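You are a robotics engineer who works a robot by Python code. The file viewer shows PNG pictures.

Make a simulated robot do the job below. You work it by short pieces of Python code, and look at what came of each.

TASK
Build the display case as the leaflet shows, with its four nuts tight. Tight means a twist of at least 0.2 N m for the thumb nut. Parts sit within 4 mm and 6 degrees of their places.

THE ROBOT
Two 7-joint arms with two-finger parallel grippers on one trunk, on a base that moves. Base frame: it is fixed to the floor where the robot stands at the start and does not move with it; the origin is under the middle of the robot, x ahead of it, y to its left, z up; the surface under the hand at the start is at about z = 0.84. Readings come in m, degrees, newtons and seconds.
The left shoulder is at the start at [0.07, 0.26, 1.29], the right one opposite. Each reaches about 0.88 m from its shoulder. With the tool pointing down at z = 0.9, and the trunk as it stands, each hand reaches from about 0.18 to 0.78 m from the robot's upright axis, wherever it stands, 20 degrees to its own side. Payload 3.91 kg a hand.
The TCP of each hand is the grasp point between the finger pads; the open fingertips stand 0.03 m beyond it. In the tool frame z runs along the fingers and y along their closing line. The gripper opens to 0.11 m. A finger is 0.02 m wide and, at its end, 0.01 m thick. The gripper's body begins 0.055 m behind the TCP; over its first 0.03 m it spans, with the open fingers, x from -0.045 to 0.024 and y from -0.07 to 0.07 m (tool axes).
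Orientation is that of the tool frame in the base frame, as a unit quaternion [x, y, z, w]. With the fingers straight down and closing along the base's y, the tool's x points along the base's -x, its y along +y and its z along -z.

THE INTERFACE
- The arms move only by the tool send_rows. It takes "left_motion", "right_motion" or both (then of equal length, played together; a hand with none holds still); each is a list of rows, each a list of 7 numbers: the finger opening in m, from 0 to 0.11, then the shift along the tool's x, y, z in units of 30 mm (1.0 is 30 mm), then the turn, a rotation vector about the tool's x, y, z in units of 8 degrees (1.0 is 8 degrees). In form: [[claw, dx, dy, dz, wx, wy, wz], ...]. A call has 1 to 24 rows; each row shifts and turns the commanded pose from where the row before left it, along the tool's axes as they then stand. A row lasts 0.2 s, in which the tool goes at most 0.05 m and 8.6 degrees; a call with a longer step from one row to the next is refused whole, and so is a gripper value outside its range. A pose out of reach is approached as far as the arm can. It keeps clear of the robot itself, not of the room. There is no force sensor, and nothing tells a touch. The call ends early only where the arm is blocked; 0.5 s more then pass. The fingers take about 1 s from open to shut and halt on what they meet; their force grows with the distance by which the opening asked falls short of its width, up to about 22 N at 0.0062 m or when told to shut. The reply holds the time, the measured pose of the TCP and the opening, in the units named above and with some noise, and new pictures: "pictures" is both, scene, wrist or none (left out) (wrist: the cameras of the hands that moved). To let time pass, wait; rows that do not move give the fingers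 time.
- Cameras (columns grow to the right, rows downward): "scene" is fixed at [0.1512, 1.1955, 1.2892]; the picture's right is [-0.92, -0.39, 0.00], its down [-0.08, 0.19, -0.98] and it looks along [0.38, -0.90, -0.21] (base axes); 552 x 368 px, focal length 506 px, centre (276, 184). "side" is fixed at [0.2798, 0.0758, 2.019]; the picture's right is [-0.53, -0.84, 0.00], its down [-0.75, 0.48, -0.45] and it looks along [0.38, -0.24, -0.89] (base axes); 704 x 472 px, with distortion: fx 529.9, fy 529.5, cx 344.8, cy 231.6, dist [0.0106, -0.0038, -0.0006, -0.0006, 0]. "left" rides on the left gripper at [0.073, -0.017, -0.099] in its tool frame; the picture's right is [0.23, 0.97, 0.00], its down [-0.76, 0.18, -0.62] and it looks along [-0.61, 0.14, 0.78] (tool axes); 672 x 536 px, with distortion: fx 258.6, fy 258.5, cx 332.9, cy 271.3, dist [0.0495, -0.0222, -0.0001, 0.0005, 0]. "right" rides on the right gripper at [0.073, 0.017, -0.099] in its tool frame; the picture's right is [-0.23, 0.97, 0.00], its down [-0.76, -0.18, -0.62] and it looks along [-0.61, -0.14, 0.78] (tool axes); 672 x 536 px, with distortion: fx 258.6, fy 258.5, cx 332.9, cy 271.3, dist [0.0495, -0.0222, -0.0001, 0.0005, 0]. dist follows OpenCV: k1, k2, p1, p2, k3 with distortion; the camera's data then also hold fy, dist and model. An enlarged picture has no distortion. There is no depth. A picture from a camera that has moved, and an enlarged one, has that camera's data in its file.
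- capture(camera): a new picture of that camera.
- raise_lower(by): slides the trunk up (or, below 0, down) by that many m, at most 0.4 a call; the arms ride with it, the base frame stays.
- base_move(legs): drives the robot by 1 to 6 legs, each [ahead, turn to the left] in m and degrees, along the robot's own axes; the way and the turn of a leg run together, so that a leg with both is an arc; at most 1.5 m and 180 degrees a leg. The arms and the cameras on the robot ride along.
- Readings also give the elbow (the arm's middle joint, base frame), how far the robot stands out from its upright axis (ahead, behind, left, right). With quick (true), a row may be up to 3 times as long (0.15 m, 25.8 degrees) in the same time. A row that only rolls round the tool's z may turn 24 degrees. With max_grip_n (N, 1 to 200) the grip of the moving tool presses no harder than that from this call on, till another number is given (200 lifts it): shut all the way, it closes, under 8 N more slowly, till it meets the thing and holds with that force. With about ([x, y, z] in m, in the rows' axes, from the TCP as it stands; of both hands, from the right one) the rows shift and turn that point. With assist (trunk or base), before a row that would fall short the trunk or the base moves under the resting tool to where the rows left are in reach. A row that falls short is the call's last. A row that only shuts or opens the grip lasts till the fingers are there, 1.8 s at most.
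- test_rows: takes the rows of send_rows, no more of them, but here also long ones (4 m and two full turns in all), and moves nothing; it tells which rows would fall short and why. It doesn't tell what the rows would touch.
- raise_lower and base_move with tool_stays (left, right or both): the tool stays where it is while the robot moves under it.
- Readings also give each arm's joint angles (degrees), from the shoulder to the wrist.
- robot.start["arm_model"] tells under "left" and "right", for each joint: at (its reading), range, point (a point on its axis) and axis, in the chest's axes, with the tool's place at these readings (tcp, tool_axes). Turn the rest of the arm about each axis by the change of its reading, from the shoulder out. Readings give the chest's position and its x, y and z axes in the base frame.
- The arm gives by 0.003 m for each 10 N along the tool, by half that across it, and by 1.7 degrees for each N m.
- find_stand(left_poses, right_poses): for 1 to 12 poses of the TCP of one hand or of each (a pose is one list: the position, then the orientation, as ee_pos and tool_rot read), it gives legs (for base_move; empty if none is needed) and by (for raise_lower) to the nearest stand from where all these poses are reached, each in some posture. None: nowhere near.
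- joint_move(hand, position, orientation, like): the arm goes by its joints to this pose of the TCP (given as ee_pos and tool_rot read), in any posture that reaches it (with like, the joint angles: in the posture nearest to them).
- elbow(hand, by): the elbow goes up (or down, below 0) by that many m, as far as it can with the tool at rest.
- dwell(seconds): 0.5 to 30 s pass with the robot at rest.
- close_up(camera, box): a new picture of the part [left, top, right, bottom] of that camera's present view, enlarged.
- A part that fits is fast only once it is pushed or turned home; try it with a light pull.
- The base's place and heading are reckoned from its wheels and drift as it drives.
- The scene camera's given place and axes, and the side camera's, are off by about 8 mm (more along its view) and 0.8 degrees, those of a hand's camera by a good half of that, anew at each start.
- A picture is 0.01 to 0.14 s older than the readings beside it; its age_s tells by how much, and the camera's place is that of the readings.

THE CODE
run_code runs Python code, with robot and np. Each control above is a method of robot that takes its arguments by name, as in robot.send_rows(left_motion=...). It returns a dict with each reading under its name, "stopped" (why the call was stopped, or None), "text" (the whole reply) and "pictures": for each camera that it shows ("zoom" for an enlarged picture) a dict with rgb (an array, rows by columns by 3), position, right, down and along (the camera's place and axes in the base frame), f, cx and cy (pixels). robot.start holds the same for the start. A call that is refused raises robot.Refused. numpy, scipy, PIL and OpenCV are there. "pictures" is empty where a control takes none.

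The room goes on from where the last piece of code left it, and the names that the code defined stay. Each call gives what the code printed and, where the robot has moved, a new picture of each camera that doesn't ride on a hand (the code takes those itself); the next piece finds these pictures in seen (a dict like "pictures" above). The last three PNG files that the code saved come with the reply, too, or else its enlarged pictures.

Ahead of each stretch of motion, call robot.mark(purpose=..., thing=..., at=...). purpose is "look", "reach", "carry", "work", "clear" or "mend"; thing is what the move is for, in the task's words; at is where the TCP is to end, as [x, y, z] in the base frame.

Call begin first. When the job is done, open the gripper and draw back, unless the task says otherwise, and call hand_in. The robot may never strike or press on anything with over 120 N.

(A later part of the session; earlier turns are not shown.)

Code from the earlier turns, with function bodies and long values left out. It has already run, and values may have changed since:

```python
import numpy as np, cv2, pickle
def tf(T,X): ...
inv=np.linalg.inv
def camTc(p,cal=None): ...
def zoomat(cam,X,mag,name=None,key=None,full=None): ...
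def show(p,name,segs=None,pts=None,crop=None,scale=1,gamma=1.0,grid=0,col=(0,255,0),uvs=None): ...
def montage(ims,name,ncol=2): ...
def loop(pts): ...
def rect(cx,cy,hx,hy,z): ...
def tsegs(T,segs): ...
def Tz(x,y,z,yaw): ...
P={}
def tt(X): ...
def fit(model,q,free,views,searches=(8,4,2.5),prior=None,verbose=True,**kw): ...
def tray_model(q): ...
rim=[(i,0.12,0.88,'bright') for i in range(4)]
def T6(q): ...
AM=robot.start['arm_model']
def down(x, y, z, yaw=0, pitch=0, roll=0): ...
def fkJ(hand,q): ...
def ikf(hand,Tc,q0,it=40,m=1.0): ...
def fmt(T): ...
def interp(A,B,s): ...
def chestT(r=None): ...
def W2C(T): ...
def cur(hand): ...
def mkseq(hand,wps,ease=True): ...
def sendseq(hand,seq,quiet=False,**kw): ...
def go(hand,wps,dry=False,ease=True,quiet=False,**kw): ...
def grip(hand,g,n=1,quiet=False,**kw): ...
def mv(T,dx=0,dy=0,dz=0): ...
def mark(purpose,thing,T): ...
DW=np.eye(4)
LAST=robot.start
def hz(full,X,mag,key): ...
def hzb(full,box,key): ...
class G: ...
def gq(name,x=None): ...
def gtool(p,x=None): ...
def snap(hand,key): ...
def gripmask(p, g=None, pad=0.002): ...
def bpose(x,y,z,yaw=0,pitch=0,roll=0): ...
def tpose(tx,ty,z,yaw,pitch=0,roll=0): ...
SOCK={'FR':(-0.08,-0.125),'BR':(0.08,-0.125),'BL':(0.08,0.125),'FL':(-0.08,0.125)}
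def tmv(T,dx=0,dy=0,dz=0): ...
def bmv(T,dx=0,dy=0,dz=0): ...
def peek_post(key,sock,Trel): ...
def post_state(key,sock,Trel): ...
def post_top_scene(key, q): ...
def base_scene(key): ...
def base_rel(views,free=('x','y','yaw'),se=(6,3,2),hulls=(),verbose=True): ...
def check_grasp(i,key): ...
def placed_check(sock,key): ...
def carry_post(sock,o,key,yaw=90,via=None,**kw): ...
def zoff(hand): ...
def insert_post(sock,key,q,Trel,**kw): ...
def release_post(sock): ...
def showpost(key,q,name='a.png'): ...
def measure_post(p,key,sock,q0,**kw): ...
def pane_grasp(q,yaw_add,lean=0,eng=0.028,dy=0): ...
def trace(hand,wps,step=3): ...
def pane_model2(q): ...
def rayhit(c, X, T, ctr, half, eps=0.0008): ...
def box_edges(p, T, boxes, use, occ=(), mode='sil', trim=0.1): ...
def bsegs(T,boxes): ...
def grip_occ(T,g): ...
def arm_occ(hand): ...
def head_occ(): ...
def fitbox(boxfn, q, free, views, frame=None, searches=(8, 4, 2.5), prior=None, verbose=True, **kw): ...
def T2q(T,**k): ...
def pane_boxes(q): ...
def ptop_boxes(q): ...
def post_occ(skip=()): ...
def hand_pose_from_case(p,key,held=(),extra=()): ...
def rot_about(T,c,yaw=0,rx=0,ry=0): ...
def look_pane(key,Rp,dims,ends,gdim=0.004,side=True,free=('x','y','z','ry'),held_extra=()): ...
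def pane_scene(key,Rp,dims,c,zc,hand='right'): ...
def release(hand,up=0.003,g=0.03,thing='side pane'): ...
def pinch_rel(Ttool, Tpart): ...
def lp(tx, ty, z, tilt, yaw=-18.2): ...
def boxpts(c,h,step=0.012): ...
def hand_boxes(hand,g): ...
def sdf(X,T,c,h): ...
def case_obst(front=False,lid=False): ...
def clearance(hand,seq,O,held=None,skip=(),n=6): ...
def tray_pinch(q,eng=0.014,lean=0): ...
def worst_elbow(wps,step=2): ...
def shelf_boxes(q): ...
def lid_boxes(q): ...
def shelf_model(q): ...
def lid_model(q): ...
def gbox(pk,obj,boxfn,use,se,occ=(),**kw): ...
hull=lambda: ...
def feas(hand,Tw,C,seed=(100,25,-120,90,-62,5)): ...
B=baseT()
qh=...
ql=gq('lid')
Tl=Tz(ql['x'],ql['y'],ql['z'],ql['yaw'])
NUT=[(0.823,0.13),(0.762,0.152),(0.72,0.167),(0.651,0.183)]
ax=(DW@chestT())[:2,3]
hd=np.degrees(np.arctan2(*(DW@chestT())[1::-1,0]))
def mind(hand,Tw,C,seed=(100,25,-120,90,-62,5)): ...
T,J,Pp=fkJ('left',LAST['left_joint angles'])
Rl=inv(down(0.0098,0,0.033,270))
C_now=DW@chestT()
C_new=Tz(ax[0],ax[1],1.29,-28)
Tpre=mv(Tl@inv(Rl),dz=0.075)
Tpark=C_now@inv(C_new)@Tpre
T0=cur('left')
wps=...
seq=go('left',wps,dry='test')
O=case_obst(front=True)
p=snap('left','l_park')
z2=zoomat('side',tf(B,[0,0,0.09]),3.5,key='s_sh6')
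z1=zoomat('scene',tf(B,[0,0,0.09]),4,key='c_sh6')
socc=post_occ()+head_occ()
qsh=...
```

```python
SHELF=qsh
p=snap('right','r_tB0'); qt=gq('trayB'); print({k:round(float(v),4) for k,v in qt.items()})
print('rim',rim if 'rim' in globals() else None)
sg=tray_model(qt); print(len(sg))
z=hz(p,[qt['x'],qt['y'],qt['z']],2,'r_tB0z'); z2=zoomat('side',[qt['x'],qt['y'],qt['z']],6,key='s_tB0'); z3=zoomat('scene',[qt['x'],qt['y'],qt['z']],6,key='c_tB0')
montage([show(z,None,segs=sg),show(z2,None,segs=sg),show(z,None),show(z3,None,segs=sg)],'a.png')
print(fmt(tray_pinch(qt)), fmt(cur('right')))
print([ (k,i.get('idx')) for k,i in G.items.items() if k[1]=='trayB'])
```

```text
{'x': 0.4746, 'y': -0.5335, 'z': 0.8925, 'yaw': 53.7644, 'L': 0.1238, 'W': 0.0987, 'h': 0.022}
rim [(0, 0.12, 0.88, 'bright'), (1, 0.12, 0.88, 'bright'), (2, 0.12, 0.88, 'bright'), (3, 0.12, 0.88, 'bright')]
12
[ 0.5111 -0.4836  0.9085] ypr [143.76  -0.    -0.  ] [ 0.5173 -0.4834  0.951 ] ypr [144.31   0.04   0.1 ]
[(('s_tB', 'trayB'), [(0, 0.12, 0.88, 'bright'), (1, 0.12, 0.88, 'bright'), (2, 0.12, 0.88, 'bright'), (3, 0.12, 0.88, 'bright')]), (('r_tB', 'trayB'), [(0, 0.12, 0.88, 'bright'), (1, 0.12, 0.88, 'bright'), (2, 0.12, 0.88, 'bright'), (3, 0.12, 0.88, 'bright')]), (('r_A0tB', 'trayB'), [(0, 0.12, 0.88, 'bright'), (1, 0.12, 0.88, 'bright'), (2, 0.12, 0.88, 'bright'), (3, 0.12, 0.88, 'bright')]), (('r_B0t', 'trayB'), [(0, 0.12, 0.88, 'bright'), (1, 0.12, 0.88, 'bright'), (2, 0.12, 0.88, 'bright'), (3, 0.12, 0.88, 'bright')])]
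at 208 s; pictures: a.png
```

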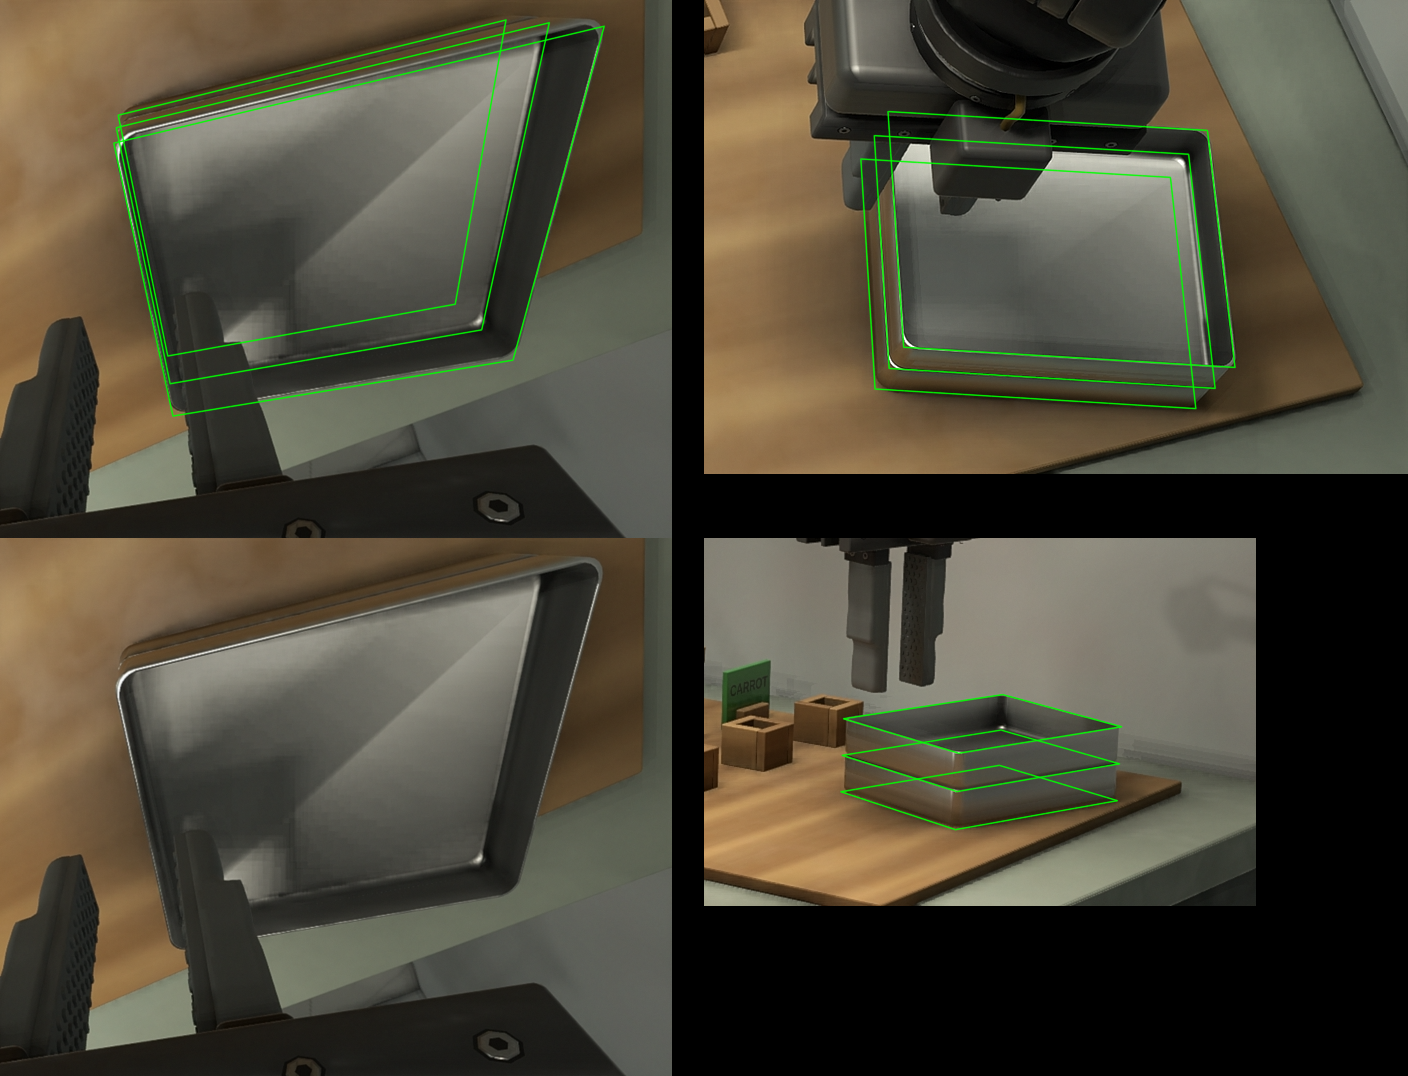

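```python
qt2,_=fit(tray_model,qt,['x','y','yaw'],[('r_tB0z',rim)],mask=gripmask(P['r_tB0z']))
qt3,_=fit(tray_model,qt,['x','y','yaw','z'],[('r_tB0z',rim)],mask=gripmask(P['r_tB0z']))
Tg=tray_pinch(qt2); print(fmt(Tg)); print('read',fmt(gtool(p)))
TRAYB=[((0,0,-0.011),(0.0625,0.05,0.011),True)]
Rt=inv(down(0.0618,0,0.016,90))
def carry_tray(Tg,y):
    Tp=B@Tz(0,y,0.104,0)@inv(Rt)
    Tv=tpose(0.62,-0.16,1.125,112)
    return [dict(T=mv(Tg,dz=0.03),v=0.015,b=0.015),dict(T=tmv(mv(rot_about(Tg,Tg[:3,3],yaw=-8),dz=0.075),0.01,0.08),v=0.035,b=0.05),dict(T=Tv,v=0.04,b=0.06),dict(T=mv(Tp,dz=0.112),v=0.035,b=0.02),dict(T=mv(Tp,dz=0.075),v=0.015)],Tp
wps,Tp=carry_tray(Tg,0.0575)
print(tt(Tg[:3,3]),tt(Tp[:3,3]))
trace('right',[dict(T=Tg)]+wps+[dict(T=Tp,v=0.02)],step=2)
O=case_obst(front=True); O['shelf']=(B,(0,0,0.08),(0.07,0.121,0.002)); O['handle']=(B,(0,0,0.10),(0.03,0.004,0.02))
seq=mkseq('right',[dict(T=Tg)]+wps+[dict(T=Tp,v=0.02)])
clearance('right',seq,O,held=(Rt,TRAYB,0.003),n=12)
```

```text
{'x': 0.4739, 'y': -0.5328, 'yaw': 52.7832}
   [('r_tB0z', 142, 0.56)]
{'x': 0.4739, 'y': -0.5328, 'yaw': 52.6774, 'z': 0.8924}
   [('r_tB0z', 139, 0.5)]
[ 0.5113 -0.4836  0.9085] ypr [142.78  -0.    -0.  ]
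read [ 0.5168 -0.4833  0.95  ] ypr [144.3    0.01   0.09]
[ 0.6383 -0.2964  0.9085] [0.6946 0.18   1.0053]
0 [ 0.642 -0.295  0.939] [144.   0.   0.] [  82.   58. -119.   97.  -54.   -8.  -32.] [ 0.501 -0.419  1.345] 0.0
2 [ 0.639 -0.296  0.911] [143.   0.   0.] [  78.   56. -120.   94.  -50.   -9.  -32.] [ 0.504 -0.413  1.329] 0.0
4 [ 0.638 -0.296  0.924] [143.  -0.  -0.] [  80.   57. -120.   96.  -52.   -9.  -31.] [ 0.501 -0.417  1.337] 0.0
6 [ 0.641 -0.275  0.95 ] [141.  -0.  -0.] [  83.   57. -118.  100.  -56.  -10.  -24.] [ 0.507 -0.414  1.349] 0.0
8 [ 0.645 -0.222  0.989] [134.  -0.  -0.] [  86.   53. -115.  107.  -63.  -10.   -7.] [ 0.53  -0.395  1.363] 0.0
10 [ 0.634 -0.188  1.056] [123.  -0.  -0.] [  93.   51. -112.  117.  -72.   -7.   16.] [ 0.539 -0.387  1.397] 0.0
12 [ 0.626 -0.153  1.109] [114.  -0.  -0.] [  99.   48. -108.  124.  -77.   -1.   36.] [ 0.553 -0.369  1.429] 0.0
14 [ 0.634 -0.096  1.124] [108.  -0.  -0.] [ 100.   38. -106.  123.  -78.    1.   50.] [ 0.587 -0.32   1.44 ] 0.0
16 [ 0.649 -0.028  1.122] [104.  -0.  -0.] [  99.   28. -105.  116.  -77.    2.   58.] [ 0.617 -0.256  1.439] 0.0
18 [0.664 0.039 1.121] [100.  -0.  -0.] [  98.   17. -103.  107.  -77.    4.   64.] [ 0.635 -0.189  1.437] 0.0
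20 [0.678 0.106 1.119] [96. -0. -0.] [  97.    7. -103.   96.  -77.    6.   67.] [ 0.641 -0.122  1.434] 0.0
22 [0.69  0.161 1.118] [93. -0. -0.] [  97.   -2. -103.   84.  -77.    8.   67.] [ 0.636 -0.064  1.431] 0.0
24 [0.695 0.18  1.099] [92. -0. -0.] [  95.   -5. -105.   78.  -76.    8.   66.] [ 0.633 -0.042  1.417] 0.0
26 [0.695 0.18  1.067] [92. -0. -0.] [  92.   -6. -107.   76.  -74.    6.   65.] [ 0.633 -0.039  1.396] 0.0
28 [0.695 0.18  1.028] [92. -0. -0.] [  88.   -6. -110.   73.  -71.    3.   63.] [ 0.631 -0.034  1.369] 0.0
30 [0.695 0.18  1.005] [92. -0. -0.] [  86.   -7. -111.   71.  -69.    2.   62.] [ 0.628 -0.03   1.354] 0.0
closest: [('held0', 'shelf', 0, 30), ('held0', 'handle', 3, 28), ('tip1', 'shelf', 8, 30), ('tip-1', 'shelf', 9, 30), ('held0', 'postFL', 12, 26), ('held0', 'postBL', 12, 26), ('held0', 'paneF', 15, 26), ('held0', 'pane1', 15, 26), ('held0', 'studFR', 17, 18), ('body', 'studBL', 20, 30), ('body', 'postBL', 20, 30), ('held0', 'studFL', 21, 25)]
at 208 s; pictures: none, as the robot has not moved
```

```python
Tg=tray_pinch(dict(qt2,yaw=53.0))
mark('reach','tray',Tg)
go('right',[dict(T=mv(Tg,dz=0.024),v=0.012,b=0.008,g=0.024),dict(T=Tg,v=0.009)])
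p=snap('right','r_tB1'); z=hz(p,[qt['x'],qt['y'],qt['z']],1.7,'r_tB1z')
qt4,_=fit(tray_model,qt2,['x','y','yaw'],[('r_tB1z',rim)],mask=gripmask(P['r_tB1z']))
Tt=Tz(qt4['x'],qt4['y'],qt4['z'],qt4['yaw']); print('tool in tray',fmt(inv(Tt)@gtool(p)))
show(z,'a.png',segs=tray_model(qt4)[:4],scale=1.5)
```

```text
t=209.1 right at [ 0.5103 -0.4838  0.9078] ypr [142.97   0.11  -0.04] | off cmd mm [-0.8 -0.3 -0.7] deg [ 0.04  0.11 -0.03] grip 0.0245
   q [76.9, 56.5, -119.5, 93.5, -50.0, -9.4, -32.7] elbow(t) [ 0.501 -0.414  1.325] chest z 1.3935
{'x': 0.4736, 'y': -0.5329, 'yaw': 52.0843}
   [('r_tB1z', 118, 0.66)]
tool in tray [0.0607 0.0017 0.0154] ypr [90.95  0.05 -0.02]
at 209 s; pictures: scene, side, a.png
```

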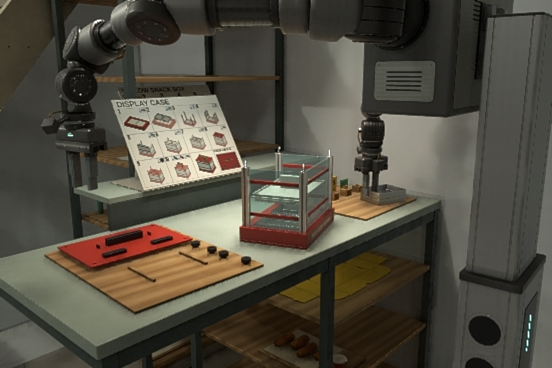

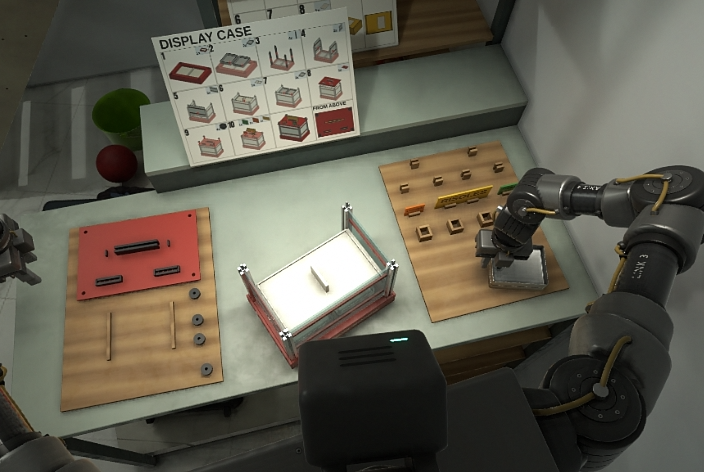

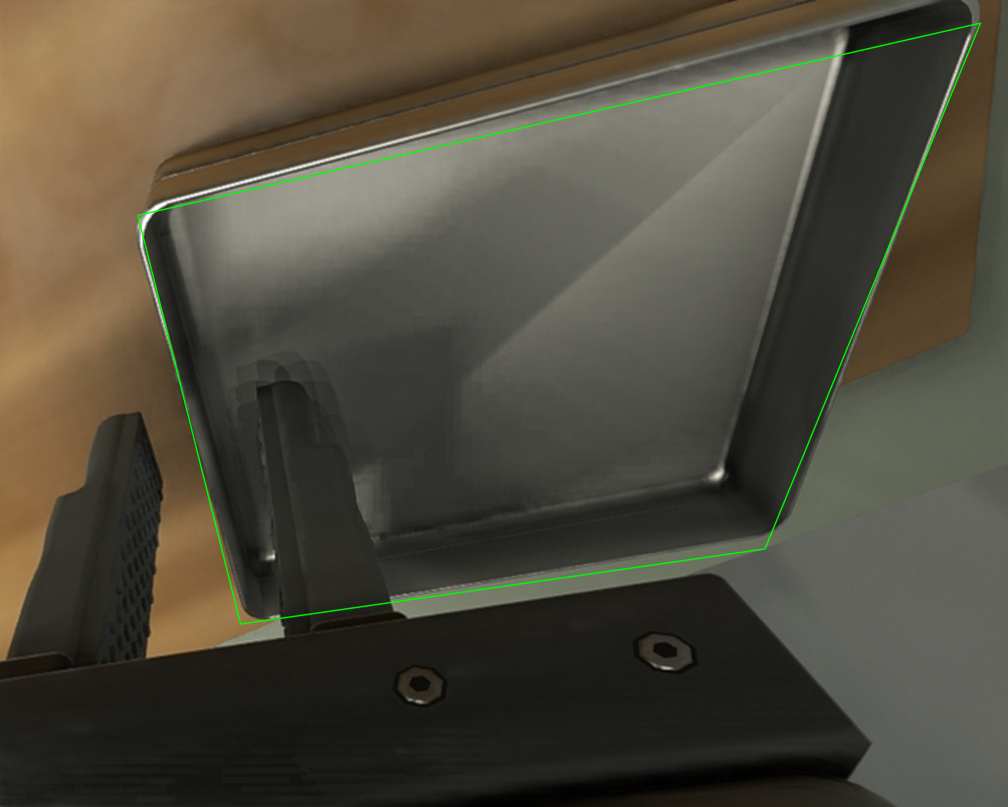

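```python
grip('right',0.0)
wps,Tp=carry_tray(cur('right'),0.0575)
mark('carry','tray',Tp)
go('right',wps)
p=snap('right','r_tB2'); Tt=gtool(p)@Rt; q=dict(qt,**{k:v for k,v in T2q(Tt).items() if k in('x','y','z','yaw')})
z=hzb(p,[180,0,672,392],'r_tB2z'); z2=zoomat('side',tf(B,[0,0.05,0.15]),4,key='s_tB2')
sg=tray_model(q)[:4]
montage([show(z,None,segs=sg),show(z2,None,segs=sg),show(z,None),show(z2,None)],'a.png')
```

```text
t=209.8 right at [ 0.5105 -0.4837  0.9077] ypr [143.08   0.11  -0.04] | off cmd mm [-0.6 -0.2 -0.8] deg [0.04 0.11 0.08] grip 0.0022
   q [76.9, 56.4, -119.5, 93.5, -49.9, -9.4, -32.7] elbow(t) [ 0.501 -0.414  1.325] chest z 1.3935
t=214.8 right at [ 0.7154 -0.0501  1.0795] ypr [92.32 -0.24 -0.09] | off cmd mm [-0.4 -0.4 -0.8] deg [-0.24  0.08  0.3 ] grip 0.0021
   q [96.5, -6.7, -113.5, 78.8, -67.5, 11.0, 68.8] elbow(t) [ 0.631 -0.032  1.429] chest z 1.397
at 215 s; pictures: scene, side, a.png
```

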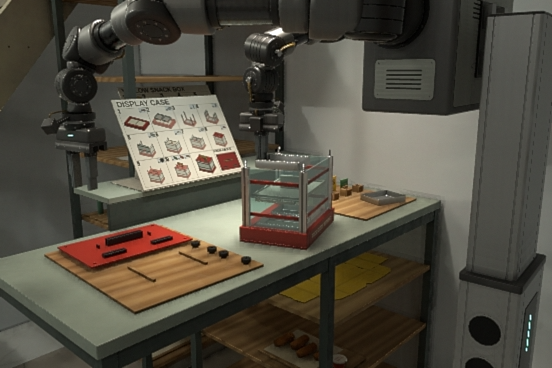

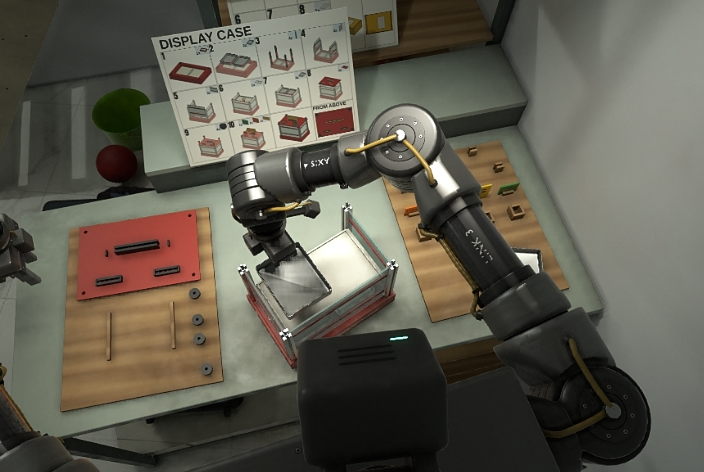

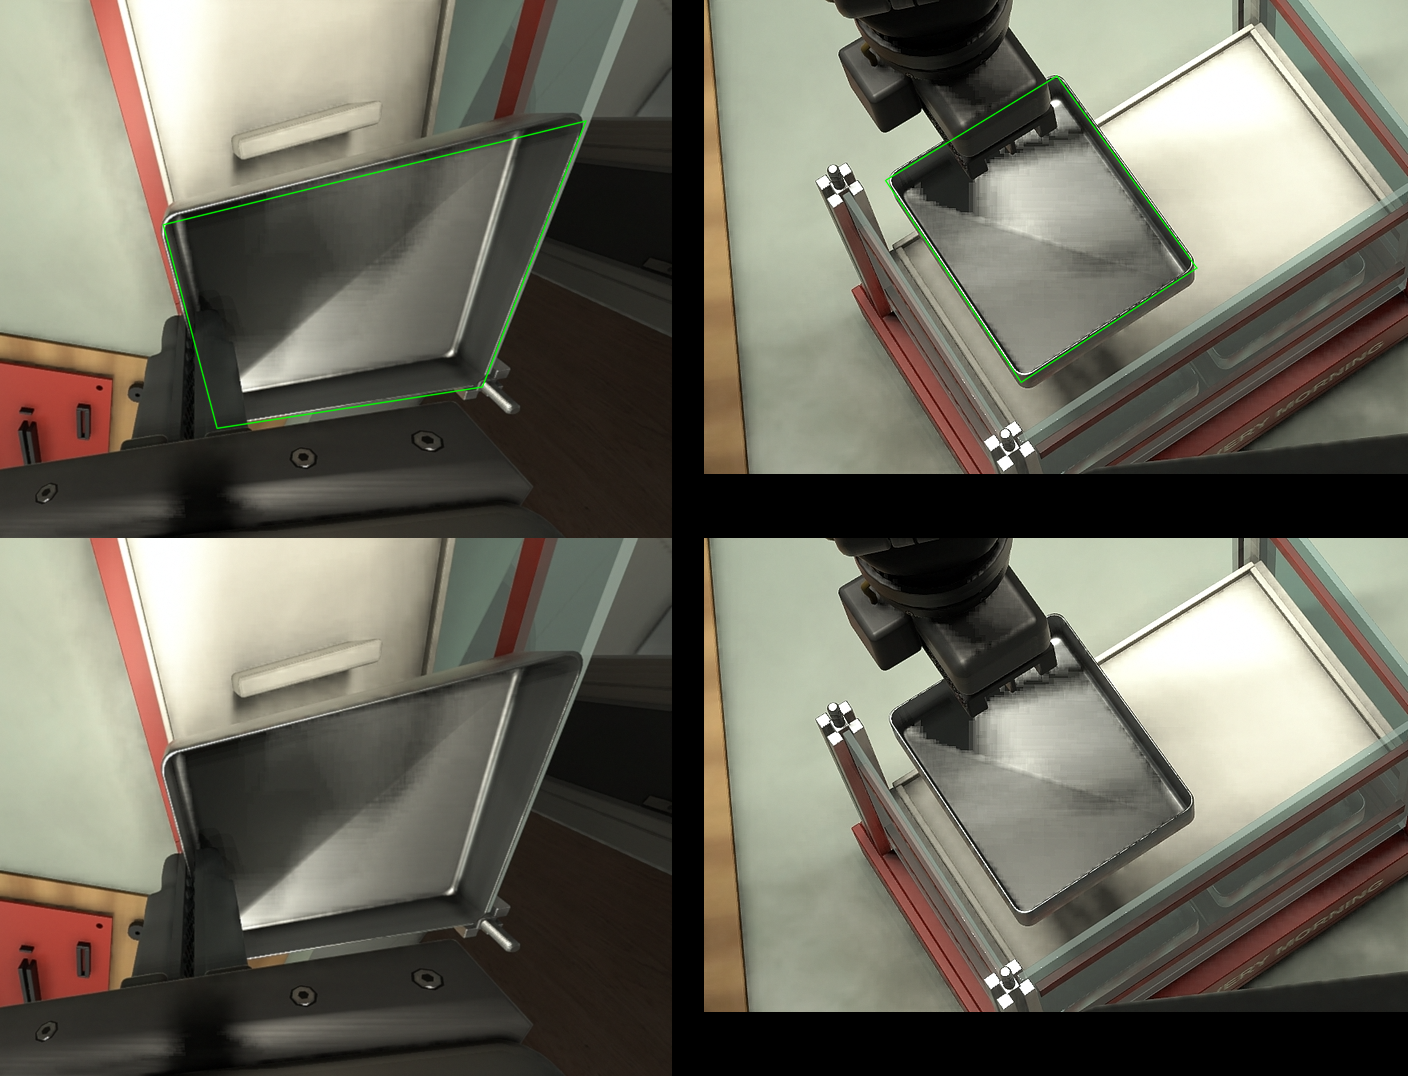

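```python
def rimseg(q):
    return tsegs(B@T6(q),loop(rect(0,0,q['L']/2,q['W']/2,0))+loop(rect(0,0,q['L']/2,q['W']/2,-0.022)))
def measure_tray(key,p,Tt,held=True,mag=6):
    q=T2q(inv(B)@Tt,L=0.1238,W=0.0987)
    z2=zoomat('side',Tt[:3,3],mag,key='s_'+key); z3=zoomat('scene',Tt[:3,3],6,key='c_'+key)
    occ=arm_occ('right')+post_occ()+head_occ()
    bx=lambda q:[((0,0,-0.011),(q['L']/2,q['W']/2,0.011),False)]
    def vis(pz):
        c=camTc(pz)[:3,3]; out=[]; S=rimseg(q); ts=np.linspace(0.12,0.88,25)
        for j in range(4):
            X=S[j][0]+(S[j][1]-S[j][0])*ts[:,None]; ok=np.ones(25,bool)
            for T2,c2,h2 in occ: ok&=~rayhit(c,X,T2,np.array(c2),h2)
            k=0
            while k<25:
                if ok[k]:
                    m=k
                    while m+1<25 and ok[m+1]: m+=1
                    if m-k>=2: out.append((j,ts[k],ts[m],'bright'))
                    k=m+1
                else: k+=1
        return out
    q1,_=fit(rimseg,q,['x','y','yaw'],[('s_'+key,vis(z2))],searches=(7,4,2.5))
    return q1,z2,z3
q1,z2,z3=measure_tray('tB2b',p,Tt)
print('nominal',{k:round(float(v),4) for k,v in T2q(inv(B)@Tt).items()})
sg=rimseg(q1)[:4]
montage([show(z2,None,segs=sg),show(z3,None,segs=rimseg(q1)),show(z,None,segs=sg+bsegs(B@T6(SHELF),shelf_boxes(SHELF)[1:]))],'a.png')
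```

```text
{'x': 0.0008, 'y': 0.056, 'yaw': 0.1224}
   [('s_tB2b', 123, 0.25)]
nominal {'x': -0.0004, 'y': 0.0569, 'z': 0.178, 'rx': -0.2505, 'ry': 0.1371, 'yaw': 0.3115}
at 215 s; pictures: a.png
```

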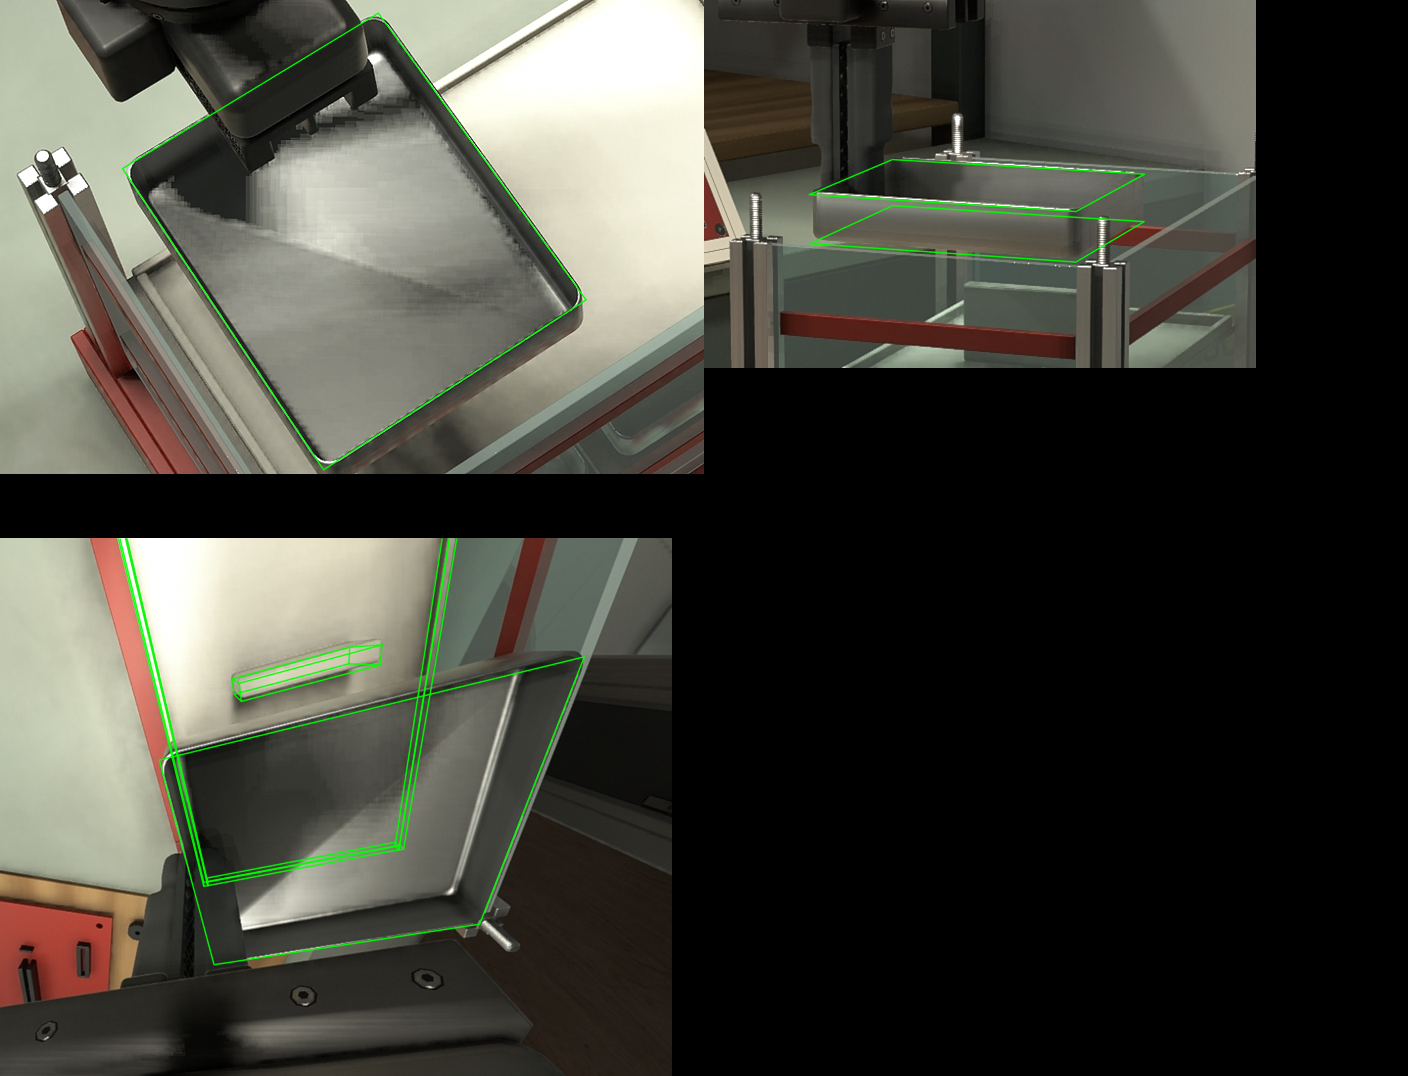

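```python
Tc=bmv(cur('right'),-0.0010,0.0014,0); dz=-0.0748
go('right',[dict(T=mv(Tc,dz=-0.02),v=0.014,b=0.008),dict(T=mv(Tc,dz=dz+0.012),v=0.016,b=0.005),dict(T=mv(Tc,dz=dz),v=0.006)])
p=snap('right','r_tB3'); Tt=gtool(p)@Rt
print('nominal',{k:round(float(v),4) for k,v in T2q(inv(B)@Tt).items()})
q1,z2,z3=measure_tray('tB3',p,Tt)
z=hzb(p,[180,0,672,392],'r_tB3z')
montage([show(z2,None),show(z3,None,gamma=0.8,scale=1.27),show(z,None),show(z3,None,gamma=0.8,scale=1.27,segs=rimseg(q1))],'a.png')
```

```text
t=216.9 right at [ 0.7162 -0.0458  1.0054] ypr [92.32 -0.24 -0.09] | off cmd mm [ 1.4  2.5 -0.1] deg [-0.24  0.08  0.3 ] grip 0.0021
   q [89.6, -9.2, -119.2, 72.6, -62.1, 8.0, 66.4] elbow(t) [ 0.627 -0.017  1.379] chest z 1.3938
nominal {'x': -0.0001, 'y': 0.0603, 'z': 0.1047, 'rx': -0.2814, 'ry': 0.1204, 'yaw': 0.3094}
{'x': -0.0007, 'y': 0.0591, 'yaw': 0.0533}
   [('s_tB3', 129, 0.24)]
at 217 s; pictures: scene, side, a.png
```

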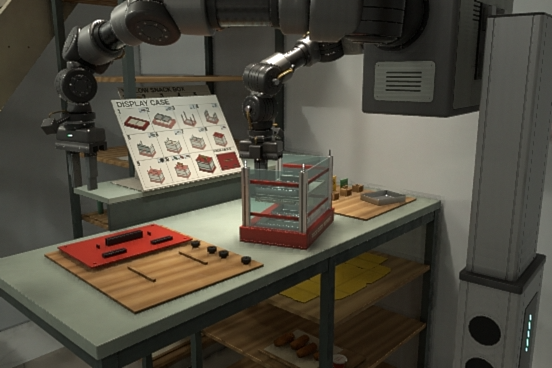

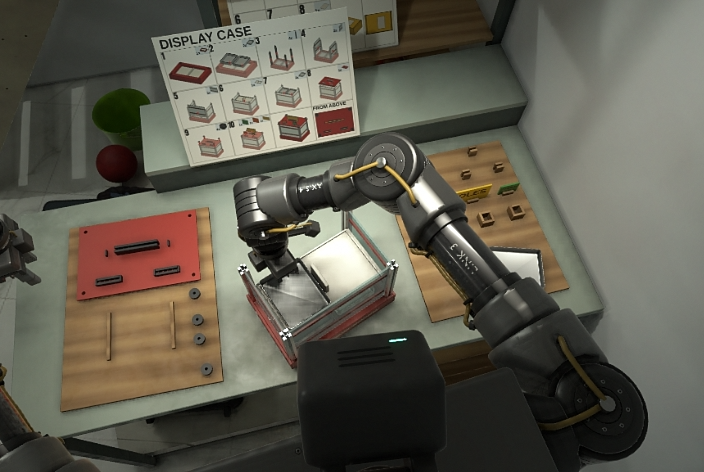

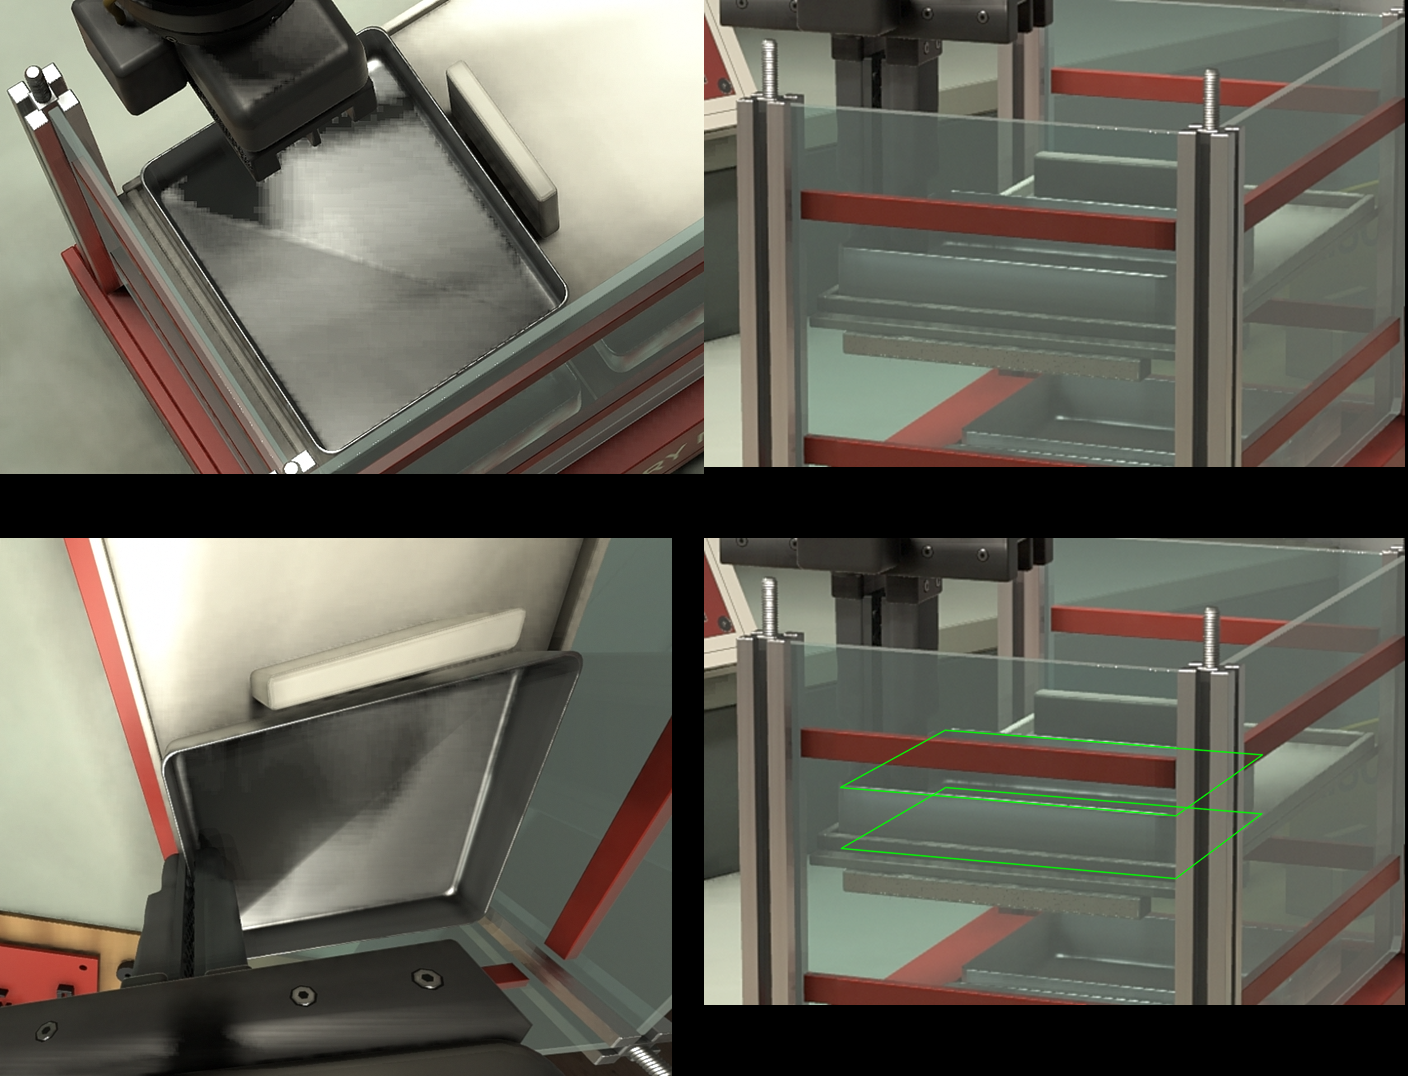

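```python
T0=bmv(cur('right'),0,-0.0016,0)
qt5=dict(qt,x=0.4742,y=-0.5332,z=qt['z']-0.022); Tg=tray_pinch(qt5)
back=[dict(T=mv(T0,dz=0.112),v=0.03,b=0.03,g=0.024),dict(T=tpose(0.62,-0.16,1.11,112),v=0.04,b=0.06),dict(T=tmv(mv(rot_about(Tg,Tg[:3,3],yaw=-8),dz=0.095),0.01,0.08),v=0.04,b=0.05),dict(T=mv(Tg,dz=0.055),v=0.025,b=0.012),dict(T=mv(Tg,dz=0.035),v=0.012)]
clearance('right',mkseq('right',back),O); print(worst_elbow(back))
sendseq('right',[(W2C(T0),0.0),(W2C(T0),0.0)],quiet=True)
mark('clear','tray',mv(T0,dz=0.112)); grip('right',0.02)
mark('reach','tray',Tg)
go('right',back)
p=snap('right','r_tC0'); z=hz(p,[qt5['x'],qt5['y'],qt5['z']],1.9,'r_tC0z')
q1,z2,z3=measure_tray('tB4',p,B@Tz(-0.0005,0.058,0.104,0))
montage([show(z,None,segs=tray_model(qt5)[:4]),show(z2,None,segs=rimseg(q1)[:4]),show(z,None),show(z3,None,gamma=0.8,scale=1.27,segs=rimseg(q1))],'a.png')
```

```text
closest: [('tip1', 'shelf', 14, 0), ('tip-1', 'shelf', 14, 0), ('tip1', 'studFR', 17, 11), ('body', 'studBL', 19, 0), ('tip-1', 'studFR', 24, 11), ('body', 'postBL', 24, 0)]
[(0, np.float64(0.0), np.float64(-0.037), -5), (2, np.float64(0.0), np.float64(-0.043), -4), (4, np.float64(0.0), np.float64(-0.054), -3), (6, np.float64(0.0), np.float64(-0.1), 3), (8, np.float64(0.0), np.float64(-0.179), 15), (10, np.float64(0.0), np.float64(-0.256), 27), (12, np.float64(0.0), np.float64(-0.329), 40), (14, np.float64(0.0), np.float64(-0.377), 49), (16, np.float64(0.0), np.float64(-0.393), 52), (18, np.float64(0.0), np.float64(-0.406), 55), (20, np.float64(0.0), np.float64(-0.424), 59), (22, np.float64(0.0), np.float64(-0.426), 59), (23, np.float64(0.0), np.float64(-0.425), 59)]
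None
t=218.1 right at [ 0.7146 -0.0501  1.0052] ypr [92.32 -0.08 -0.08] | off cmd mm [-0.2 -0.2 -0.3] deg [-0.08  0.08  0.3 ] grip 0.0202
   q [89.5, -8.9, -119.1, 73.0, -62.1, 7.8, 66.5] elbow(t) [ 0.626 -0.019  1.374] chest z 1.3938
t=223.3 right at [ 0.51   -0.4842  0.9237] ypr [143.58   0.    -0.36] | off cmd mm [-0.7 -0.9  2.2] deg [-0.29  0.22 -0.18] grip 0.0241
   q [78.7, 56.6, -120.6, 94.6, -50.7, -9.4, -32.3] elbow(t) [ 0.505 -0.416  1.341] chest z 1.4015
{'x': 0.0013, 'y': 0.0574, 'yaw': 0.0986}
   [('s_tB4', 190, 0.28)]
at 223 s; pictures: scene, side, a.png
```

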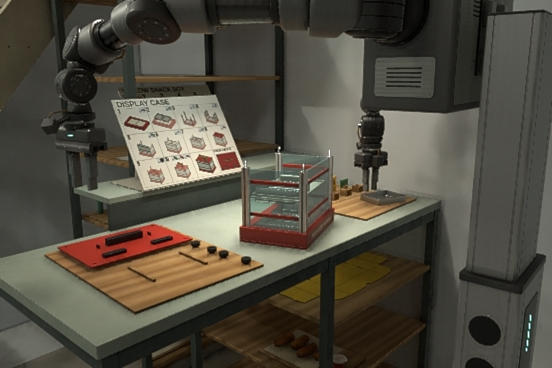

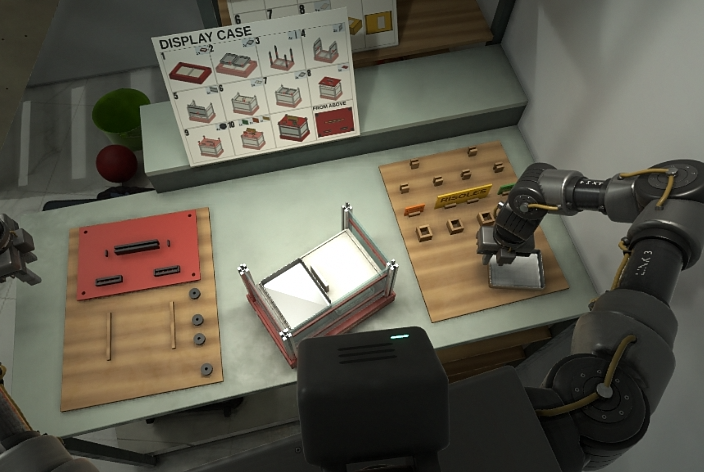

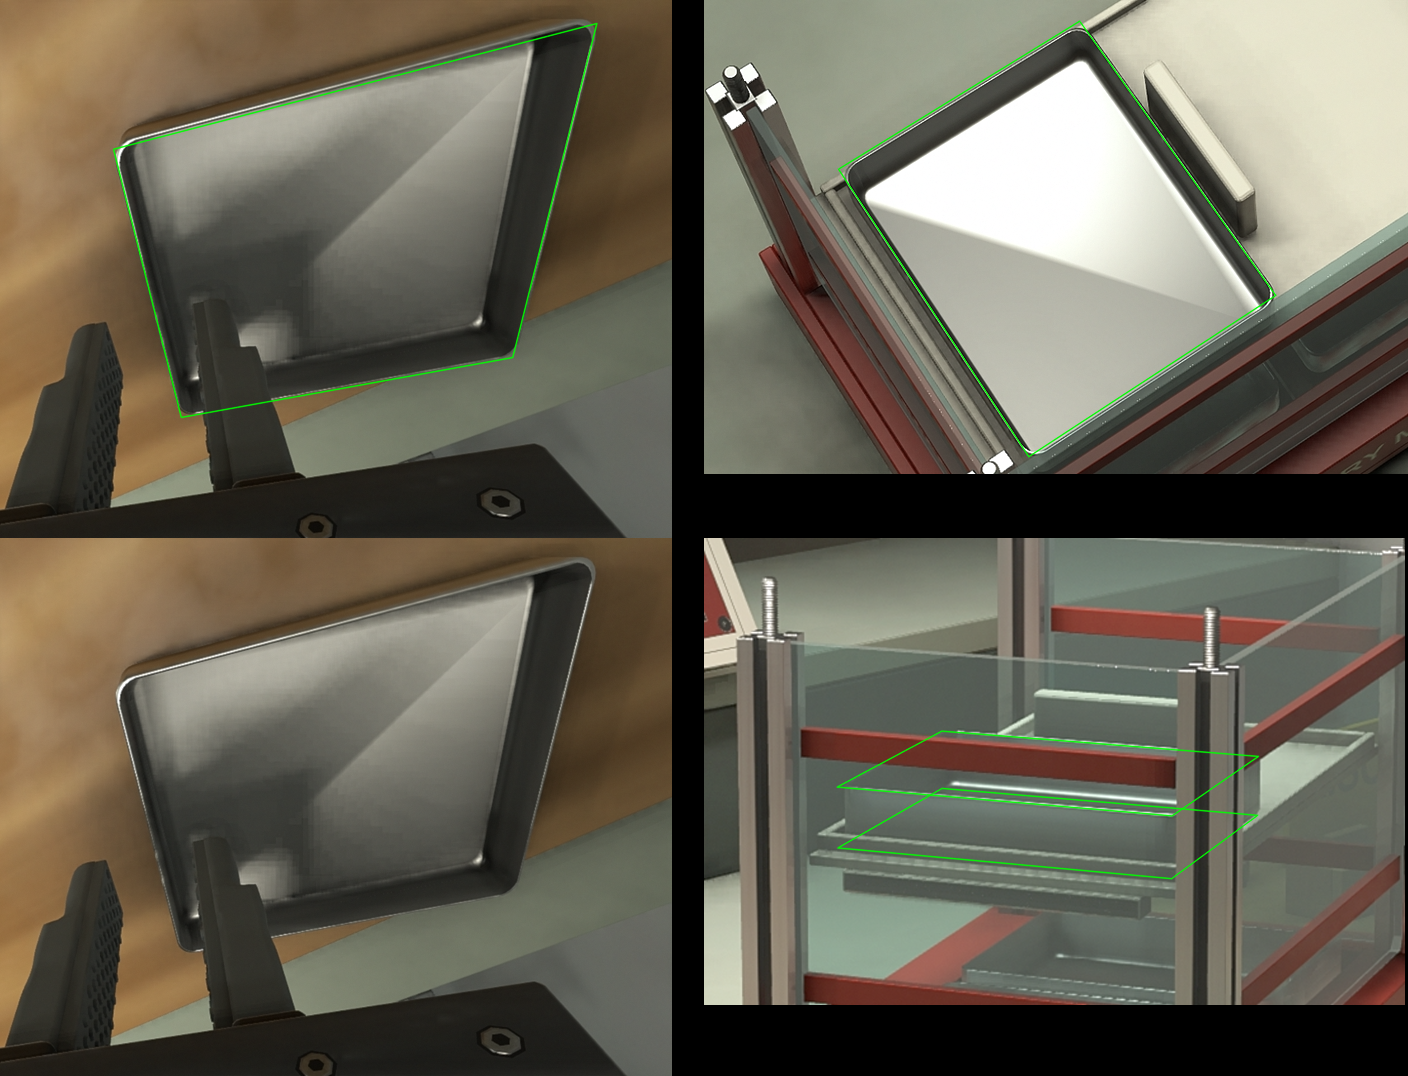

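```python
Tg=tray_pinch(dict(qt5,yaw=53.3))@Tz(0.0008,0,0,0)
go('right',[dict(T=Tg,v=0.01)])
grip('right',0.0)
wps,Tp=carry_tray(cur('right'),-0.0578)
wps[1]['T']=mv(wps[1]['T'],dz=0.012)
clearance('right',mkseq('right',wps+[dict(T=Tp,v=0.02)]),O,held=(Rt,TRAYB,0.003),n=10)
mark('carry','tray',Tp)
go('right',wps)
p=snap('right','r_tC2'); Tt=gtool(p)@Rt
print('nominal',{k:round(float(v),4) for k,v in T2q(inv(B)@Tt).items()})
q1,z2,z3=measure_tray('tC2',p,Tt)
z=hzb(p,[180,0,672,392],'r_tC2z'); sg=rimseg(q1)
montage([show(z2,None,segs=sg[:4]),show(z3,None,segs=sg,scale=1.27),show(z,None,segs=sg[:4]+bsegs(B@T6(SHELF),shelf_boxes(SHELF)[1:])),show(z,None)],'a.png')
```

```text
t=224.5 right at [ 0.5117 -0.4844  0.8878] ypr [143.58  -0.07  -0.22] | off cmd mm [-0.  -0.3  1.3] deg [-0.22  0.07  0.28] grip 0.0241
   q [73.8, 53.9, -120.5, 89.2, -46.4, -9.2, -34.2] elbow(t) [ 0.514 -0.402  1.321] chest z 1.4015
t=225.0 right at [ 0.5119 -0.4835  0.8878] ypr [143.58  -0.07  -0.22] | off cmd mm [0.2 0.6 1.3] deg [-0.22  0.07  0.28] grip 0.0025
   q [73.8, 53.9, -120.5, 89.4, -46.4, -9.3, -34.1] elbow(t) [ 0.514 -0.402  1.321] chest z 1.4015
closest: [('held0', 'shelf', 0, 24), ('held0', 'handle', 4, 22), ('tip1', 'shelf', 8, 24), ('tip-1', 'shelf', 8, 24), ('held0', 'postBR', 12, 20), ('held0', 'postFR', 12, 20), ('held0', 'table', 14, 0), ('held0', 'studFR', 14, 17), ('held0', 'pane-1', 15, 20), ('held0', 'paneF', 16, 20)]
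t=229.7 right at [ 0.7188 -0.1651  1.0798] ypr [92.16  0.09 -0.24] | off cmd mm [-1.1 -0.2 -0.5] deg [0.08 0.24 0.14] grip 0.0022
   q [95.3, 8.3, -112.4, 83.6, -69.1, 7.8, 58.4] elbow(t) [ 0.642 -0.129  1.426] chest z 1.4014
nominal {'x': -0.0012, 'y': -0.0582, 'z': 0.1786, 'rx': 0.137, 'ry': 0.2811, 'yaw': 0.1568}
{'x': -0.0004, 'y': -0.0572, 'yaw': -0.0564}
   [('s_tC2', 134, 0.05)]
at 230 s; pictures: scene, side, a.png
```

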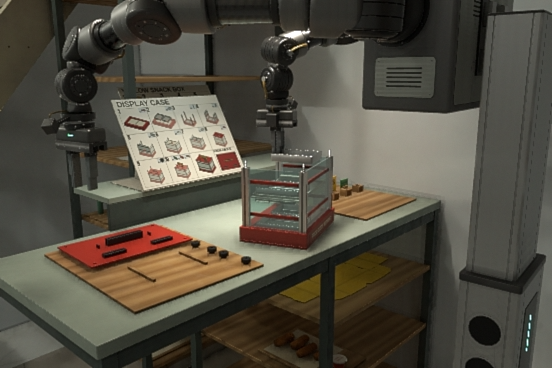

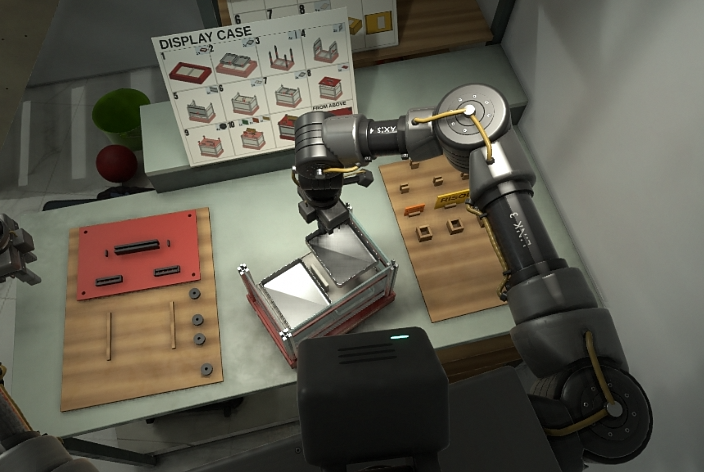

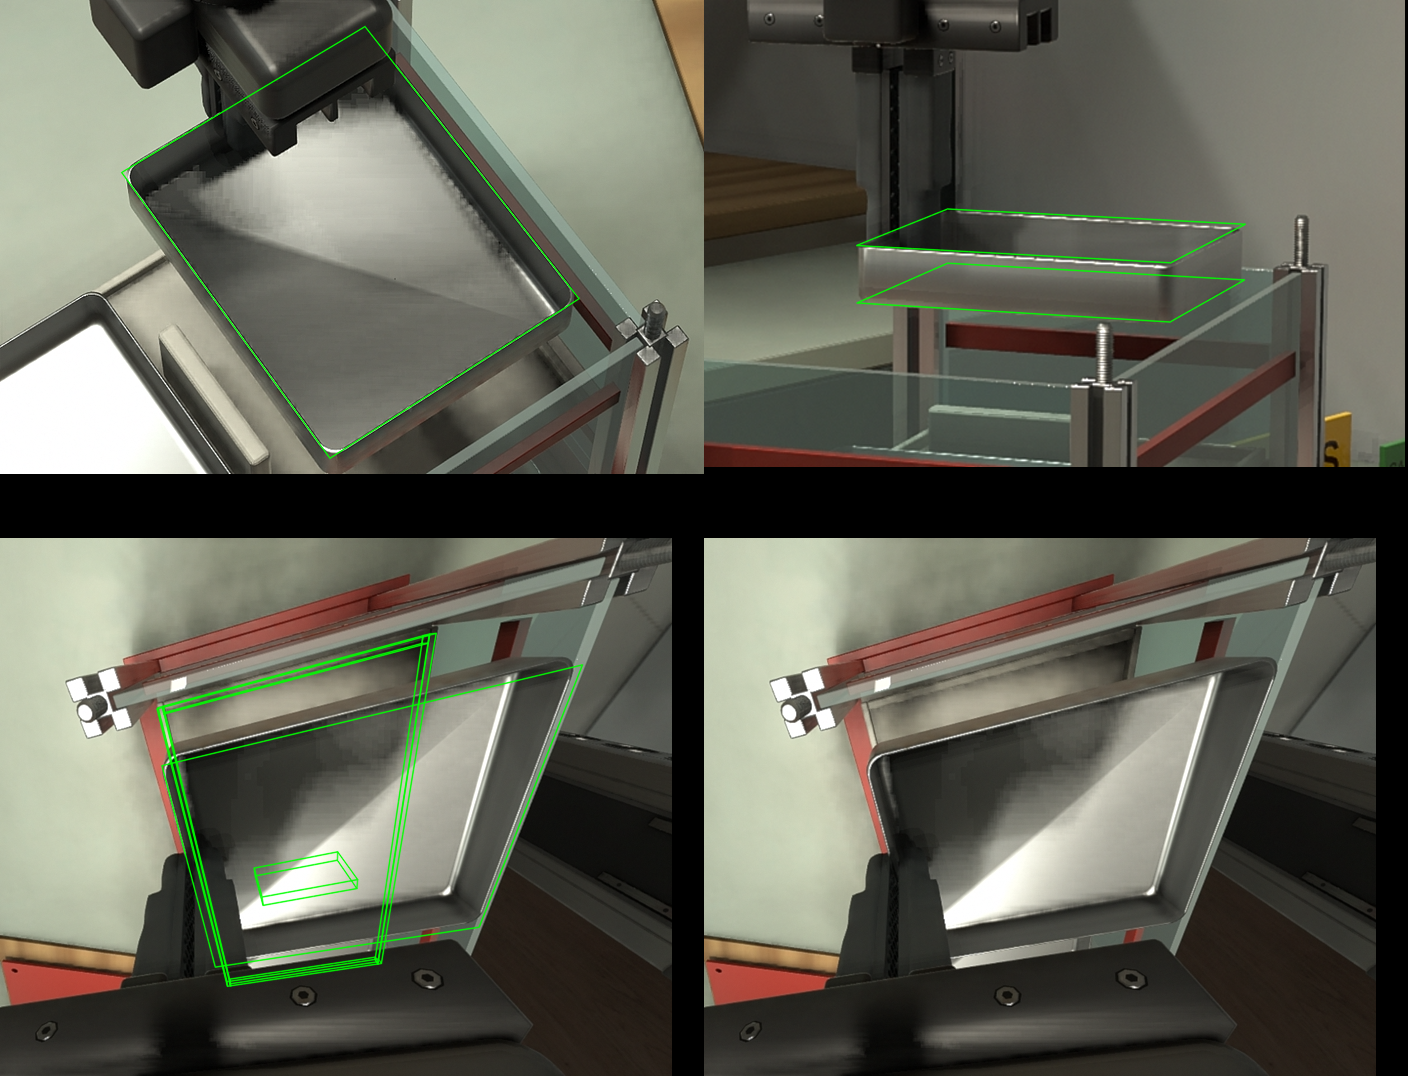

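```python
Tc=bmv(cur('right'),-0.0012,-0.0014,0); dz=-0.0735
go('right',[dict(T=mv(Tc,dz=-0.02),v=0.014,b=0.008),dict(T=mv(Tc,dz=dz+0.012),v=0.016,b=0.005),dict(T=mv(Tc,dz=dz),v=0.006)])
p=snap('right','r_tC3'); Tt=mv(gtool(p)@Rt,dz=-0.0018)
print('nominal',{k:round(float(v),4) for k,v in T2q(inv(B)@Tt).items()})
q1,z2,z3=measure_tray('tC3',p,Tt)
z=hzb(p,[180,0,672,392],'r_tC3z')
montage([show(z2,None,segs=rimseg(q1)[:4]),show(z3,None,gamma=0.8,scale=1.27),show(z,None),show(z3,None,gamma=0.8,scale=1.27,segs=rimseg(q1))],'a.png')
```

```text
t=231.5 right at [ 0.7195 -0.1655  1.0077] ypr [92.16  0.09 -0.24] | off cmd mm [0.8 0.8 0.9] deg [0.08 0.24 0.14] grip 0.0022
   q [88.3, 6.5, -116.7, 77.8, -63.3, 4.0, 55.3] elbow(t) [ 0.644 -0.119  1.376] chest z 1.4007
nominal {'x': -0.001, 'y': -0.059, 'z': 0.1044, 'rx': 0.1039, 'ry': 0.2195, 'yaw': 0.1676}
{'x': -0.0005, 'y': -0.059, 'yaw': -0.0018}
   [('s_tC3', 128, 0.07)]
at 232 s; pictures: scene, side, a.png
```

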